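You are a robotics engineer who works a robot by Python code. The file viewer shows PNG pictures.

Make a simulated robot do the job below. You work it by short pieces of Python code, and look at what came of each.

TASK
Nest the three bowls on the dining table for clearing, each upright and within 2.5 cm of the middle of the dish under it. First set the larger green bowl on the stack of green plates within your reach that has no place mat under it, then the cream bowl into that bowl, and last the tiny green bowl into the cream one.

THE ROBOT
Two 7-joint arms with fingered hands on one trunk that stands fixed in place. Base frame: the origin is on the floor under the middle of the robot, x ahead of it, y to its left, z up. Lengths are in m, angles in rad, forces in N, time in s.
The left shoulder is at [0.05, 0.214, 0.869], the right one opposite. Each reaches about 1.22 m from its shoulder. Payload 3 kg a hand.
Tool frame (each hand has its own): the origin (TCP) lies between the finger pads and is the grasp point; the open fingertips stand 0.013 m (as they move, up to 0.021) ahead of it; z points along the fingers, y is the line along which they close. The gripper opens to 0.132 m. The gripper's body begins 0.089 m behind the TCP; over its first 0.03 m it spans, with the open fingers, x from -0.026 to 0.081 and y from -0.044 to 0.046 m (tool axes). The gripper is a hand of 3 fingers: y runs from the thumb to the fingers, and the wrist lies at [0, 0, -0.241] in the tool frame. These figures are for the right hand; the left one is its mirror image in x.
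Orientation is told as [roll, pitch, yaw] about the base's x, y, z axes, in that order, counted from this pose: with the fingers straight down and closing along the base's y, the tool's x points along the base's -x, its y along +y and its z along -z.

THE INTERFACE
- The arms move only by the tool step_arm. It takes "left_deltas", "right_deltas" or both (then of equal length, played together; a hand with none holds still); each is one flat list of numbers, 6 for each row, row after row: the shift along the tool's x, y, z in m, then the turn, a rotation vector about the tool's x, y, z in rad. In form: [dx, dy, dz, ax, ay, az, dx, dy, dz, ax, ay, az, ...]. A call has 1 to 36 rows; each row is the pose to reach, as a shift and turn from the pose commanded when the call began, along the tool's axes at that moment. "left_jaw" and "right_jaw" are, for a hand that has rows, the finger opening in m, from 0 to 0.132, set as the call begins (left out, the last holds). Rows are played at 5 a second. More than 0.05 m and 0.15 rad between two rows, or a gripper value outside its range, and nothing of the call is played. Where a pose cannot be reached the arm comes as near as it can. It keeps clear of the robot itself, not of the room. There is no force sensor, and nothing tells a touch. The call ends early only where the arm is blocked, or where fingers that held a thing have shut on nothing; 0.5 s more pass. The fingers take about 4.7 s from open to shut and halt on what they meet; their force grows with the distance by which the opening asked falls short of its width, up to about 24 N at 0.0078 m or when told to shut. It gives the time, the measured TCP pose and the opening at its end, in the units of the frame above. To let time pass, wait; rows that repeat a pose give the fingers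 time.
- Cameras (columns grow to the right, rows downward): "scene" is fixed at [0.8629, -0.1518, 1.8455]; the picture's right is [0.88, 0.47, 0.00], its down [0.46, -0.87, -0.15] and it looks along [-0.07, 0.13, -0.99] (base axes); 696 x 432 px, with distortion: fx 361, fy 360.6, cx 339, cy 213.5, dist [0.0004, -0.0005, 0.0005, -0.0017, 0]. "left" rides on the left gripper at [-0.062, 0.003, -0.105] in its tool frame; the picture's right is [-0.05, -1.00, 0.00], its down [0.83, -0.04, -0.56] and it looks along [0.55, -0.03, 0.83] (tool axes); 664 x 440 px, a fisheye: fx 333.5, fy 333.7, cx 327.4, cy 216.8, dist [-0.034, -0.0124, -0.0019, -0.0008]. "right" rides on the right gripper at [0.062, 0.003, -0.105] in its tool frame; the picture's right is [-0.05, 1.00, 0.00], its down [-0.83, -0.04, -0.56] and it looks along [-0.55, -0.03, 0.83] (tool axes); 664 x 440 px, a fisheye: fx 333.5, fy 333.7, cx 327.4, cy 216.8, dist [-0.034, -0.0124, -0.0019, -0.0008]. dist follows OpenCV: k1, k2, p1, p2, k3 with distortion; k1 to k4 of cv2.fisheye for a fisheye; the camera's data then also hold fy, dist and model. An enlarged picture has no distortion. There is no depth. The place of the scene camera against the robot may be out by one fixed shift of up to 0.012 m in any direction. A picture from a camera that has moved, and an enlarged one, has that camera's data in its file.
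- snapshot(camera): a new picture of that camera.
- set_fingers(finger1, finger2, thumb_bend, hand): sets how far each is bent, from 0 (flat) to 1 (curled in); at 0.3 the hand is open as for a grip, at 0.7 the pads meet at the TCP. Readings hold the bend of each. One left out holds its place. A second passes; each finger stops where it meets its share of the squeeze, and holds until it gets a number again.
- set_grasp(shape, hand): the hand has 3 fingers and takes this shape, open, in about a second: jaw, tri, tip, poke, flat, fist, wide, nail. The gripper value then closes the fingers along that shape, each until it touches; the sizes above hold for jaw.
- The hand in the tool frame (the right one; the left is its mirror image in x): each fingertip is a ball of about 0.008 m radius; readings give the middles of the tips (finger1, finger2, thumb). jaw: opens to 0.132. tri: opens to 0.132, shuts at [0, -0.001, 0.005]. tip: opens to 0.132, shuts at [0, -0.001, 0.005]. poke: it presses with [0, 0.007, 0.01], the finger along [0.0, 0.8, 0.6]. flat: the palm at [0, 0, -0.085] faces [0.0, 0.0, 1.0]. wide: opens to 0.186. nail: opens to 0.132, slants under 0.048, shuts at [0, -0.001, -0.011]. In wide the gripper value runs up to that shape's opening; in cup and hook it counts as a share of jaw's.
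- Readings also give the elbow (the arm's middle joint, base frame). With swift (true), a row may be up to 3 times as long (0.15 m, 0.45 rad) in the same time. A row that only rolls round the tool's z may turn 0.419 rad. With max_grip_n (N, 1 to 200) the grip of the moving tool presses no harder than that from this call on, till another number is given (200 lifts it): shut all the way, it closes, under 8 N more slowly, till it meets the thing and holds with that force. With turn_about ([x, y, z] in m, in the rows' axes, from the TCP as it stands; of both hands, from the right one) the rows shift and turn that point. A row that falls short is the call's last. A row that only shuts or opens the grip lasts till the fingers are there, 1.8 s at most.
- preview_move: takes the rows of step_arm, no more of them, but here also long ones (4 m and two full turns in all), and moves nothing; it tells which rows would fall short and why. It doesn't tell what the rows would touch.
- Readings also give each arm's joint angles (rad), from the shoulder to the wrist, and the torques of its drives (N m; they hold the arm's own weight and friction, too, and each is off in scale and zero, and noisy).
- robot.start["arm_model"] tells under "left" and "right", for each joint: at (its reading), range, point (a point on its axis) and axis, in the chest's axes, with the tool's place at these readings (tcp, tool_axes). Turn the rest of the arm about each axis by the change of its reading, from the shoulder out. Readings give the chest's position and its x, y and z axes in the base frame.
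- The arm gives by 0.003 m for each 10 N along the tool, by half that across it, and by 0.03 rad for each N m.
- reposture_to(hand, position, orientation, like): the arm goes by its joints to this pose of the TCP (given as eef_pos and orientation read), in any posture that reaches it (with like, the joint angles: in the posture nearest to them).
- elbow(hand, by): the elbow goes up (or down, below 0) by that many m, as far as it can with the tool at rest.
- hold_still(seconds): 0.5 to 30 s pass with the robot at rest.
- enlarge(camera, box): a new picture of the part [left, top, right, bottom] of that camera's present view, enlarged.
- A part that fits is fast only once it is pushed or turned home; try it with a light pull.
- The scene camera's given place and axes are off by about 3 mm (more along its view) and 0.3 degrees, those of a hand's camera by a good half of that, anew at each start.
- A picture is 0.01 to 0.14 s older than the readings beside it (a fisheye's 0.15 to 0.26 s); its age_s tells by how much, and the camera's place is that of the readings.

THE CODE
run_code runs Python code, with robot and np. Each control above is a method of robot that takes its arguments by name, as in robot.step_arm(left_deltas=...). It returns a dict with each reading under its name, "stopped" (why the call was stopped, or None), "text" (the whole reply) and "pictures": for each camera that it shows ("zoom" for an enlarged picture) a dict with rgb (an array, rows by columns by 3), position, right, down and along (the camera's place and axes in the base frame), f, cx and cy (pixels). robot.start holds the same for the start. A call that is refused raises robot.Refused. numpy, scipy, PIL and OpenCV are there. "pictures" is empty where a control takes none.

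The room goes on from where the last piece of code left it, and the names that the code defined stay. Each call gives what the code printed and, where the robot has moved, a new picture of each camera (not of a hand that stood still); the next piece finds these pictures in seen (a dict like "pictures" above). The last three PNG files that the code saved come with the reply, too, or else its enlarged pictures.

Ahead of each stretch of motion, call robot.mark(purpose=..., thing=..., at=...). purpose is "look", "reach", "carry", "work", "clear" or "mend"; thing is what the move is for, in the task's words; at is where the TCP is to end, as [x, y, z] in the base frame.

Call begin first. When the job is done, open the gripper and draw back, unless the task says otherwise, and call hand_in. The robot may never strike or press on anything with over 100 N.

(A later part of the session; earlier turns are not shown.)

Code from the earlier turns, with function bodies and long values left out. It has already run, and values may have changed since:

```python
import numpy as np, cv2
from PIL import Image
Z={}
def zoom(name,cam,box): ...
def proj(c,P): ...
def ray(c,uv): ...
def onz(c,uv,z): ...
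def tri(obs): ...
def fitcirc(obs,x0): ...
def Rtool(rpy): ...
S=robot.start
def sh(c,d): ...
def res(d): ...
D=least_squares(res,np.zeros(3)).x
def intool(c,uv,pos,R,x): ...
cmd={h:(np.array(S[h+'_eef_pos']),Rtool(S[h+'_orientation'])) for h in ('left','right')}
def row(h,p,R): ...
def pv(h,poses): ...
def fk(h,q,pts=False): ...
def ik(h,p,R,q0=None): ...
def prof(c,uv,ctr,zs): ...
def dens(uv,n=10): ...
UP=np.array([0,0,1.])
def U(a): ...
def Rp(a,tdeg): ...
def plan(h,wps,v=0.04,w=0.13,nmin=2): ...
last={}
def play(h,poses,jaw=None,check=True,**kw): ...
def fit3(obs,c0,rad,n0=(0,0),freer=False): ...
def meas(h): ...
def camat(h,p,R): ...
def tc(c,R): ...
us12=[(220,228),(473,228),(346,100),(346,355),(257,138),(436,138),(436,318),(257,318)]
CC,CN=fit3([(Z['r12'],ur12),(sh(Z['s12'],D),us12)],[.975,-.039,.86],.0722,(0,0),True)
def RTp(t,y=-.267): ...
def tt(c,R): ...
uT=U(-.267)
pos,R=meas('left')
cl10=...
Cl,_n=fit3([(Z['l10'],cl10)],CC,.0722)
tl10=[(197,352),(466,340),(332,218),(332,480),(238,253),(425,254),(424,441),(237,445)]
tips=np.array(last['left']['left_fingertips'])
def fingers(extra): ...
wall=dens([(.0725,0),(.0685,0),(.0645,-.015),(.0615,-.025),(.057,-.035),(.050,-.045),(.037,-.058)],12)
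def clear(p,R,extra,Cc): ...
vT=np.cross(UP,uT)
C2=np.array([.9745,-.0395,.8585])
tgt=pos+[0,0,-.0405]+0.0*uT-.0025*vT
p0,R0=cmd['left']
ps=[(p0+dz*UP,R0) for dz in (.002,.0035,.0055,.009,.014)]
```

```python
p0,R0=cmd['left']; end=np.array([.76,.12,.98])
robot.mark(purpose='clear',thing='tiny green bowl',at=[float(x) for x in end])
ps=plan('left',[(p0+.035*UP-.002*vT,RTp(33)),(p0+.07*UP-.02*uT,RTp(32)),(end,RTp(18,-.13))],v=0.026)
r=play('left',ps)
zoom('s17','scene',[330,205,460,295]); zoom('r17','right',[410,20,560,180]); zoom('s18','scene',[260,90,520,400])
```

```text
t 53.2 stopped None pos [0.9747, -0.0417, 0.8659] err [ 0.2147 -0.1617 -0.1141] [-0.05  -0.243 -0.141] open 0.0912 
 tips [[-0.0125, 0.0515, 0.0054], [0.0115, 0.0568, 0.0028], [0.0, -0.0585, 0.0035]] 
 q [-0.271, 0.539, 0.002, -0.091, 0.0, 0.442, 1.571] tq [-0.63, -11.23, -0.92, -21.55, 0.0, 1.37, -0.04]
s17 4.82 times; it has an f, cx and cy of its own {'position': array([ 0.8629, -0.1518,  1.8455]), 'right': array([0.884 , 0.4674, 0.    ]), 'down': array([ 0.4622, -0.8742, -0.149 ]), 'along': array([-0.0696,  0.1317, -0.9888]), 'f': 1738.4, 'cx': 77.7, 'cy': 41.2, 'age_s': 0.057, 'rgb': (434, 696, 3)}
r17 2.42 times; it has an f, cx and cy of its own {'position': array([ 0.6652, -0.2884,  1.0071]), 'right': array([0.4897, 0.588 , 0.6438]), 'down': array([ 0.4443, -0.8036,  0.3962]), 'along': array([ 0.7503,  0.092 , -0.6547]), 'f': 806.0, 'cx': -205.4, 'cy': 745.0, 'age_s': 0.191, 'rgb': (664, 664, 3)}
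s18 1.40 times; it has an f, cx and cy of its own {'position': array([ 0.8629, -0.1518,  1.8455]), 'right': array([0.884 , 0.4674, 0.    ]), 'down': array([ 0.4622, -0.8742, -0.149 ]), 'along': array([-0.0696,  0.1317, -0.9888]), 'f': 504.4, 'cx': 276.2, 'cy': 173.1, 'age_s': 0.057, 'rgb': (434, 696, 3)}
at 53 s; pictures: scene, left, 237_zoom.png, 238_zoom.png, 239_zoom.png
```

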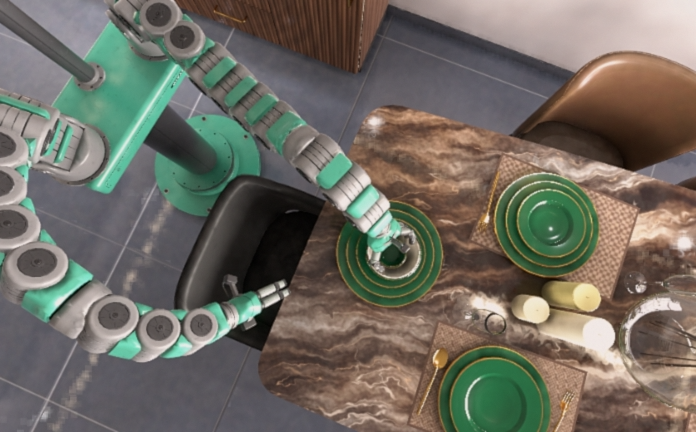

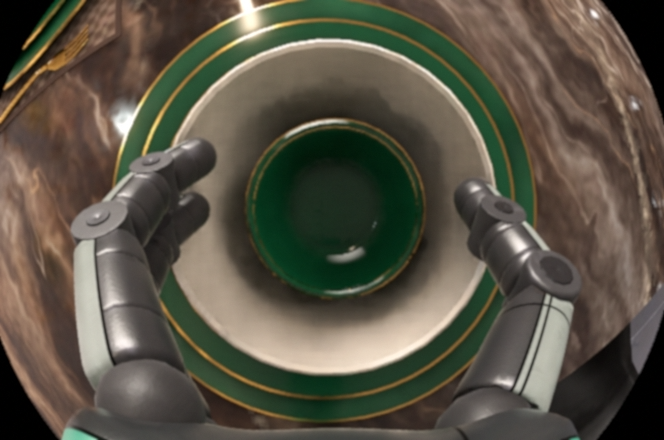

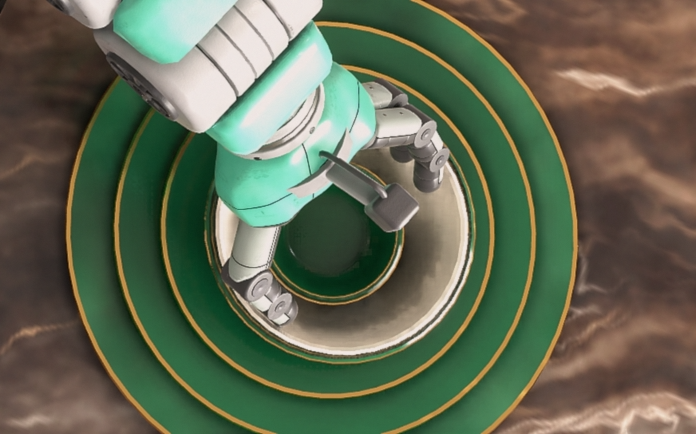

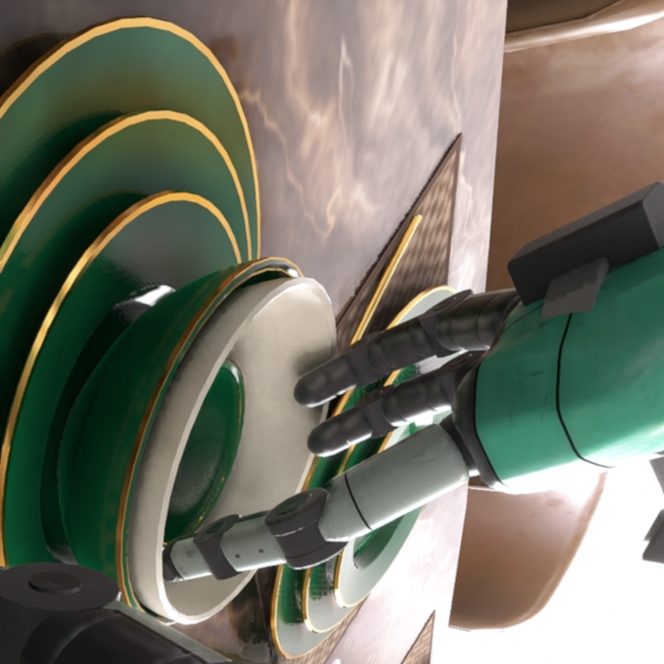

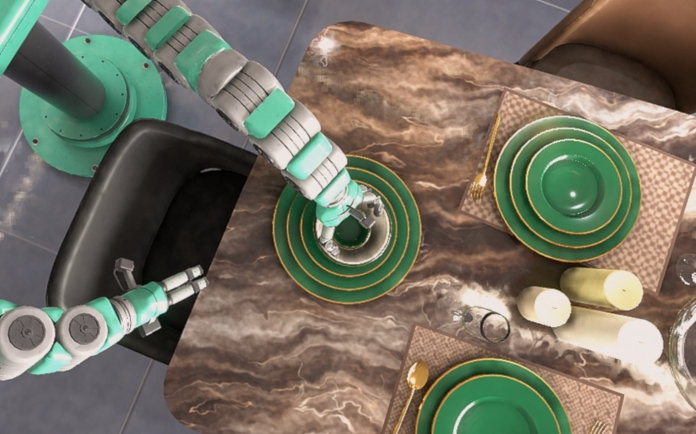

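```python
print(last['left']['text'])
print([p.round(4) for p,R in ps[:5]])
zoom('l13','left',[130,0,580,400])
```

```text
time: 53.2
left_eef_pos: [0.9747, -0.0417, 0.8659]
left_orientation: [-0.001, -0.562, -0.271]
left_opening: 0.0912
left_shape: jaw
left_bend: [0.44, 0.41, 0.41]
left_fingertips: [[-0.0125, 0.0515, 0.0054], [0.0115, 0.0568, 0.0028], [0.0, -0.0585, 0.0035]]
left_joint angles: [-0.271, 0.539, 0.002, -0.091, 0.0, 0.442, 1.571]
left_joint torques: [-0.63, -11.23, -0.92, -21.55, 0.0, 1.37, -0.04]
left_elbow: [0.5874, 0.0657, 1.0753]
left hand out of reach, approached as far as the arm can: row 2 (row 2: the arm can't take that pose from this posture; short by 0.01 m and 0.0 rad)
right_eef_pos: [0.7511, -0.2708, 0.923]
right_orientation: [0.7, 0.001, -0.625]
right_opening: 0.0232
right_shape: jaw
right_bend: [0.63, 0.63, 0.63]
right_fingertips: [[0.0125, 0.0186, 0.0053], [-0.0124, 0.0193, 0.005], [-0.0001, -0.0202, 0.0045]]
right_joint angles: [-0.26, 0.223, 0.515, 0.257, -0.044, 0.356, -1.487]
right_joint torques: [0.17, -15.87, -7.91, -2.86, 1.22, -0.18, 0.01]
right_elbow: [0.418, -0.3932, 1.2459]
left joints allow a turn about the tool's z of: [4.538, -1.396]
chest position: [-0.0009, 0.0002, 0.9541]
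chest axes: [[1.0, 0.0, 0.0], [0.0, 1.0, 0.0], [0.0, 0.0, 1.0]]
[array([ 0.9766, -0.0417,  0.8548]), array([ 0.9763, -0.0427,  0.8742]), array([ 0.9713, -0.0411,  0.8994]), array([ 0.9564, -0.0351,  0.9188]), array([ 0.9419, -0.0278,  0.9296])]
l13 0.90 times; it has an f, cx and cy of its own {'position': array([ 0.9729, -0.0357,  0.9856]), 'right': array([-0.2223, -0.9746,  0.0287]), 'down': array([-0.9745,  0.2231,  0.026 ]), 'along': array([-0.0318, -0.0223, -0.9993]), 'f': 298.5, 'cx': 260.7, 'cy': 373.9, 'age_s': 0.225, 'rgb': (664, 664, 3)}
at 53 s; pictures: 241_zoom.png
```

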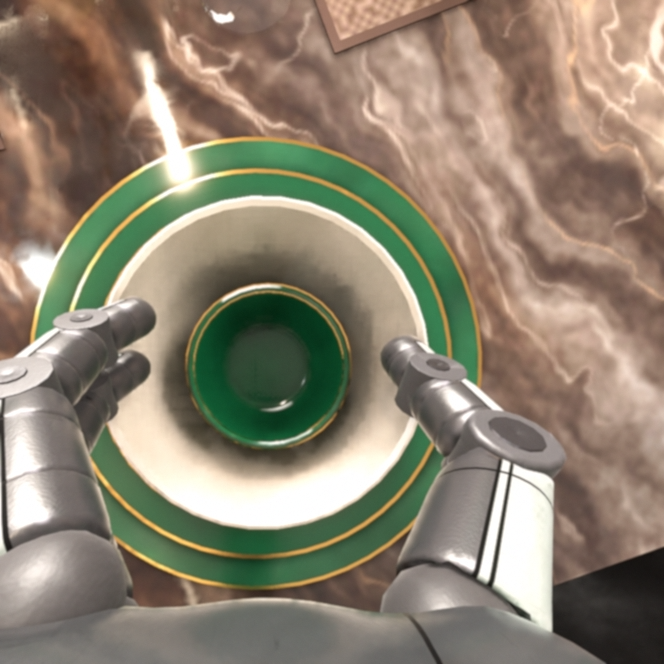

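```python
print(robot.preview_move(left_deltas=[0.]*6)['text'])
pos,R=meas('left'); print((pos+np.array(last['left']['left_fingertips'])@R.T).round(4))
cmd['left']=(pos,R)
for t1,t2,t3,end in ((36,38,32,(.80,.06,.98)),(37,40,40,(.82,.04,.98)),(35,36,25,(.78,.08,.98))):
    ps=plan('left',[(pos+.025*UP-.003*uT+.001*vT,RTp(t1)),(pos+.055*UP-.025*uT,RTp(t2)),(np.array(end),RTp(t3,-.2))],v=0.022,w=.06)
    print(t1,t2,t3,len(ps),pv('left',ps))
```

```text
every row is in reach
left fingertips at the last pose, as now bent (base frame): [[1.0, 0.004, 0.867], [0.982, 0.015, 0.855], [0.961, -0.098, 0.861]]
[[ 1.0015  0.0043  0.8679]
 [ 0.982   0.0152  0.8574]
 [ 0.9608 -0.0986  0.863 ]]
36 38 32 14 left hand would fall short: row 11, 12, 13, 14 (row 11: joint 2, 3, 4 at its end (1 is at the shoulder); short by 0.025 m and 0.017 rad; another posture of the arm reaches the last pose)
left fingertips at the last pose, as now bent (base frame): [[0.821, 0.107, 0.98], [0.802, 0.117, 0.968], [0.789, 0.002, 0.975]]
37 40 40 13 every row is in reach
left fingertips at the last pose, as now bent (base frame): [[0.841, 0.087, 0.982], [0.823, 0.097, 0.967], [0.81, -0.018, 0.975]]
35 36 25 15 left hand would fall short: row 12, 13, 14, 15 (row 12: joint 2, 3, 4, 6 at its end (1 is at the shoulder); short by 0.013 m and 0.0 rad; another posture of the arm reaches the last pose)
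left fingertips at the last pose, as now bent (base frame): [[0.801, 0.127, 0.978], [0.781, 0.137, 0.969], [0.769, 0.022, 0.974]]
at 53 s; pictures: scene
```

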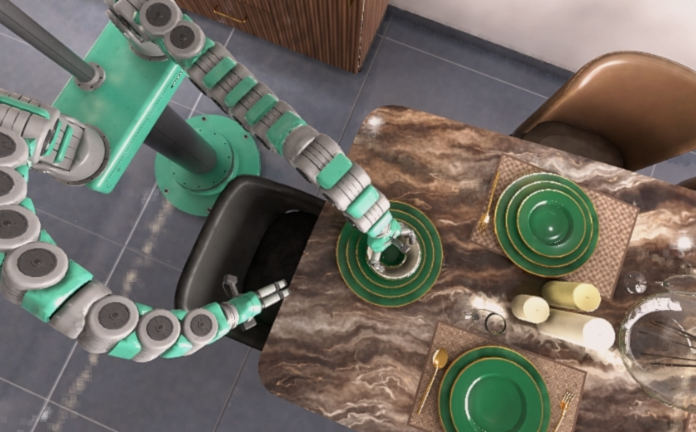

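```python
cmd['left']=(pos-[0,0,.0015],R)
end=np.array([.865,.02,1.02])
ps=plan('left',[(pos+.022*UP-.002*uT+.001*vT,RTp(37)),(pos+.055*UP-.022*uT,RTp(39)),(end,RTp(33,-.235))],v=0.024,w=.06)
robot.mark(purpose='clear',thing='tiny green bowl',at=[float(x) for x in end])
r=play('left',ps)
if r: print(r['text'])
zoom('s19','scene',[330,205,460,295]); zoom('r19','right',[410,20,560,180])
```

```text
t 56.6 stopped None pos [0.8646, 0.02, 1.0194] err [-0.0004  0.     -0.0006] [-0.001 -0.009  0.005] open 0.0848 
 tips [[-0.0125, 0.0515, 0.0054], [0.0117, 0.0505, 0.0056], [-0.0006, -0.0521, 0.0036]] 
 q [-1.061, 0.522, 0.574, -0.188, 0.173, 0.586, 1.333] tq [0.8, -9.44, 0.56, -6.01, 0.09, -0.45, 0.0]
time: 56.6
left_eef_pos: [0.8646, 0.02, 1.0194]
left_orientation: [0.001, -0.585, -0.231]
left_opening: 0.0848
left_shape: jaw
left_bend: [0.44, 0.44, 0.45]
left_fingertips: [[-0.0125, 0.0515, 0.0054], [0.0117, 0.0505, 0.0056], [-0.0006, -0.0521, 0.0036]]
left_joint angles: [-1.061, 0.522, 0.574, -0.188, 0.173, 0.586, 1.333]
left_joint torques: [0.8, -9.44, 0.56, -6.01, 0.09, -0.45, 0.0]
left_elbow: [0.4865, 0.0495, 1.1421]
right_eef_pos: [0.7506, -0.2705, 0.923]
right_orientation: [0.7, 0.001, -0.625]
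right_opening: 0.0232
right_shape: jaw
right_bend: [0.63, 0.63, 0.63]
right_fingertips: [[0.0125, 0.0186, 0.0053], [-0.0124, 0.0193, 0.005], [-0.0001, -0.0202, 0.0045]]
right_joint angles: [-0.26, 0.222, 0.515, 0.257, -0.045, 0.356, -1.487]
right_joint torques: [0.31, -15.66, -7.6, -2.97, 1.13, -0.02, 0.13]
right_elbow: [0.4174, -0.394, 1.2483]
left joints allow a turn about the tool's z of: [4.363, -1.571]
chest position: [-0.0009, 0.0002, 0.9541]
chest axes: [[1.0, 0.0, 0.0], [0.0, 1.0, 0.0], [0.0, 0.0, 1.0]]
s19 4.82 times; it has an f, cx and cy of its own {'position': array([ 0.8629, -0.1518,  1.8455]), 'right': array([0.884 , 0.4674, 0.    ]), 'down': array([ 0.4622, -0.8742, -0.149 ]), 'along': array([-0.0696,  0.1317, -0.9888]), 'f': 1738.4, 'cx': 77.7, 'cy': 41.2, 'age_s': 0.106, 'rgb': (434, 696, 3)}
r19 2.42 times; it has an f, cx and cy of its own {'position': array([ 0.6647, -0.2881,  1.0071]), 'right': array([0.4897, 0.588 , 0.6438]), 'down': array([ 0.4443, -0.8036,  0.3961]), 'along': array([ 0.7503,  0.0922, -0.6547]), 'f': 806.0, 'cx': -205.4, 'cy': 745.0, 'age_s': 0.173, 'rgb': (664, 664, 3)}
at 57 s; pictures: scene, left, 249_zoom.png, 250_zoom.png
```

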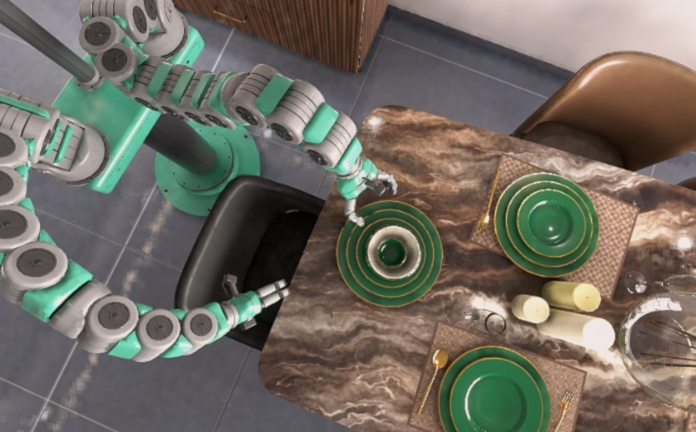

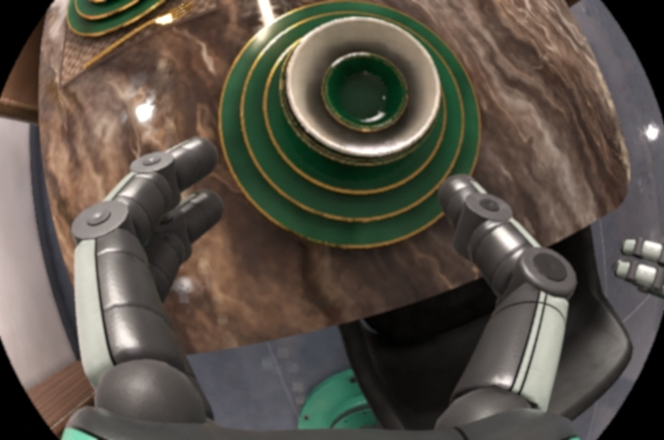

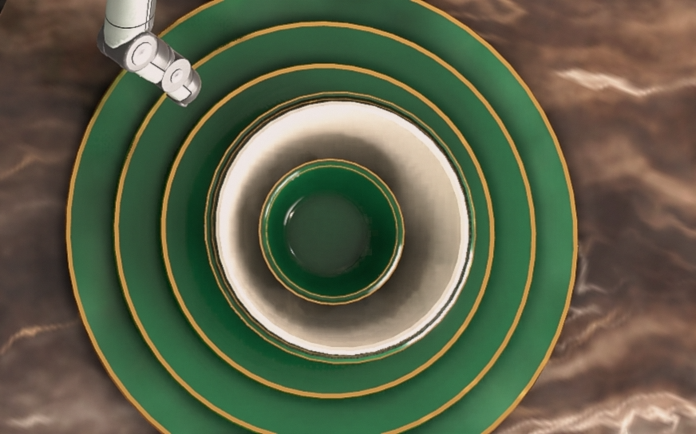

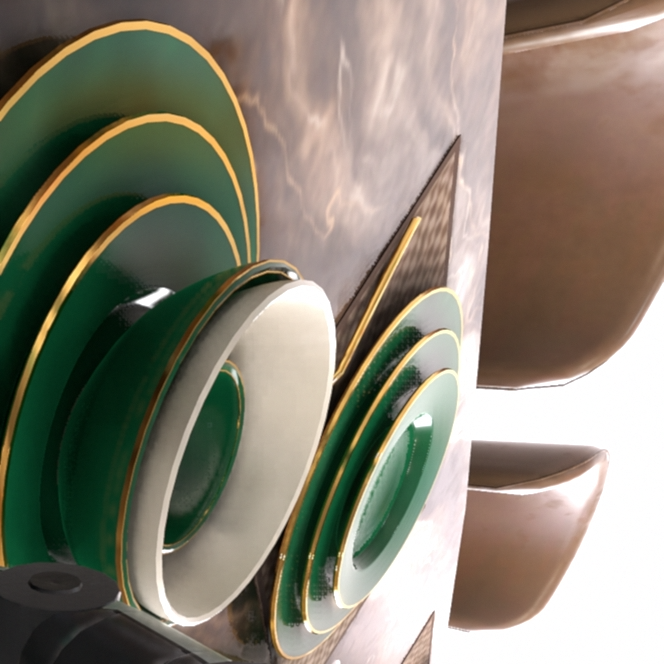

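```python
s=sh(Z['s19'],D); rr=Z['r19']
print('tiny'); fit3([(s,[(259,231),(406,231),(332,158),(332,304),(280,180),(384,180),(384,283),(280,283)]),(rr,[(228,360),(241,375),(245,410),(238,455),(220,500),(195,537),(170,553)])],[.975,-.04,.835],.0421)
print('cream'); fit3([(s,[(216,228),(469,228),(342,100),(342,355),(253,138),(432,138),(432,318),(253,318)]),(rr,[(157,545),(166,485),(186,430),(218,368),(253,318),(283,288),(306,280),(328,298),(336,345),(328,415),(303,487),(268,557),(228,606),(188,627),(165,610)])],[.975,-.04,.857],.0723)
print('green'); fit3([(s,[(204,228),(476,228),(340,92),(340,364),(244,132),(244,324)]),(rr,[(117,570),(122,500),(140,435),(170,365),(205,312),(240,274),(275,259),(299,270)])],[.975,-.04,.843],.0783)
print('top plate',onz(s,[(161,231),(494,231),(327,64),(327,398)],.797).mean(0))
now=robot.snapshot(camera='scene')['pictures']['scene']['rgb']
Image.fromarray(np.vstack([S['pictures']['scene']['rgb'],now])).save('cmp.png')
```

```text
tiny
centre [ 0.9718 -0.0421  0.8321] n [-0.053  0.001  0.999] tilt 3.1 maxres mm 1.22 []
cream
centre [ 0.9741 -0.0403  0.8562] n [ 0.003 -0.003  1.   ] tilt 0.2 maxres mm 2.03 []
green
centre [ 0.9739 -0.0395  0.8425] n [ 0.004 -0.017  1.   ] tilt 1.0 maxres mm 1.47 []
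top plate [ 0.972634   -0.03907012  0.797     ]
at 57 s; pictures: cmp.png
```

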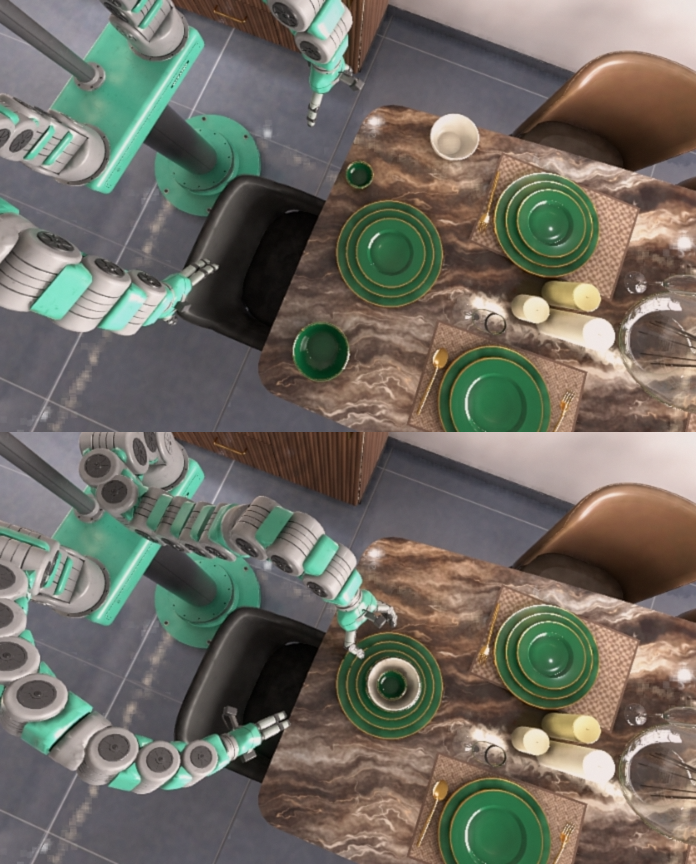

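Request:
hand_in()

```text
Handed in.
```

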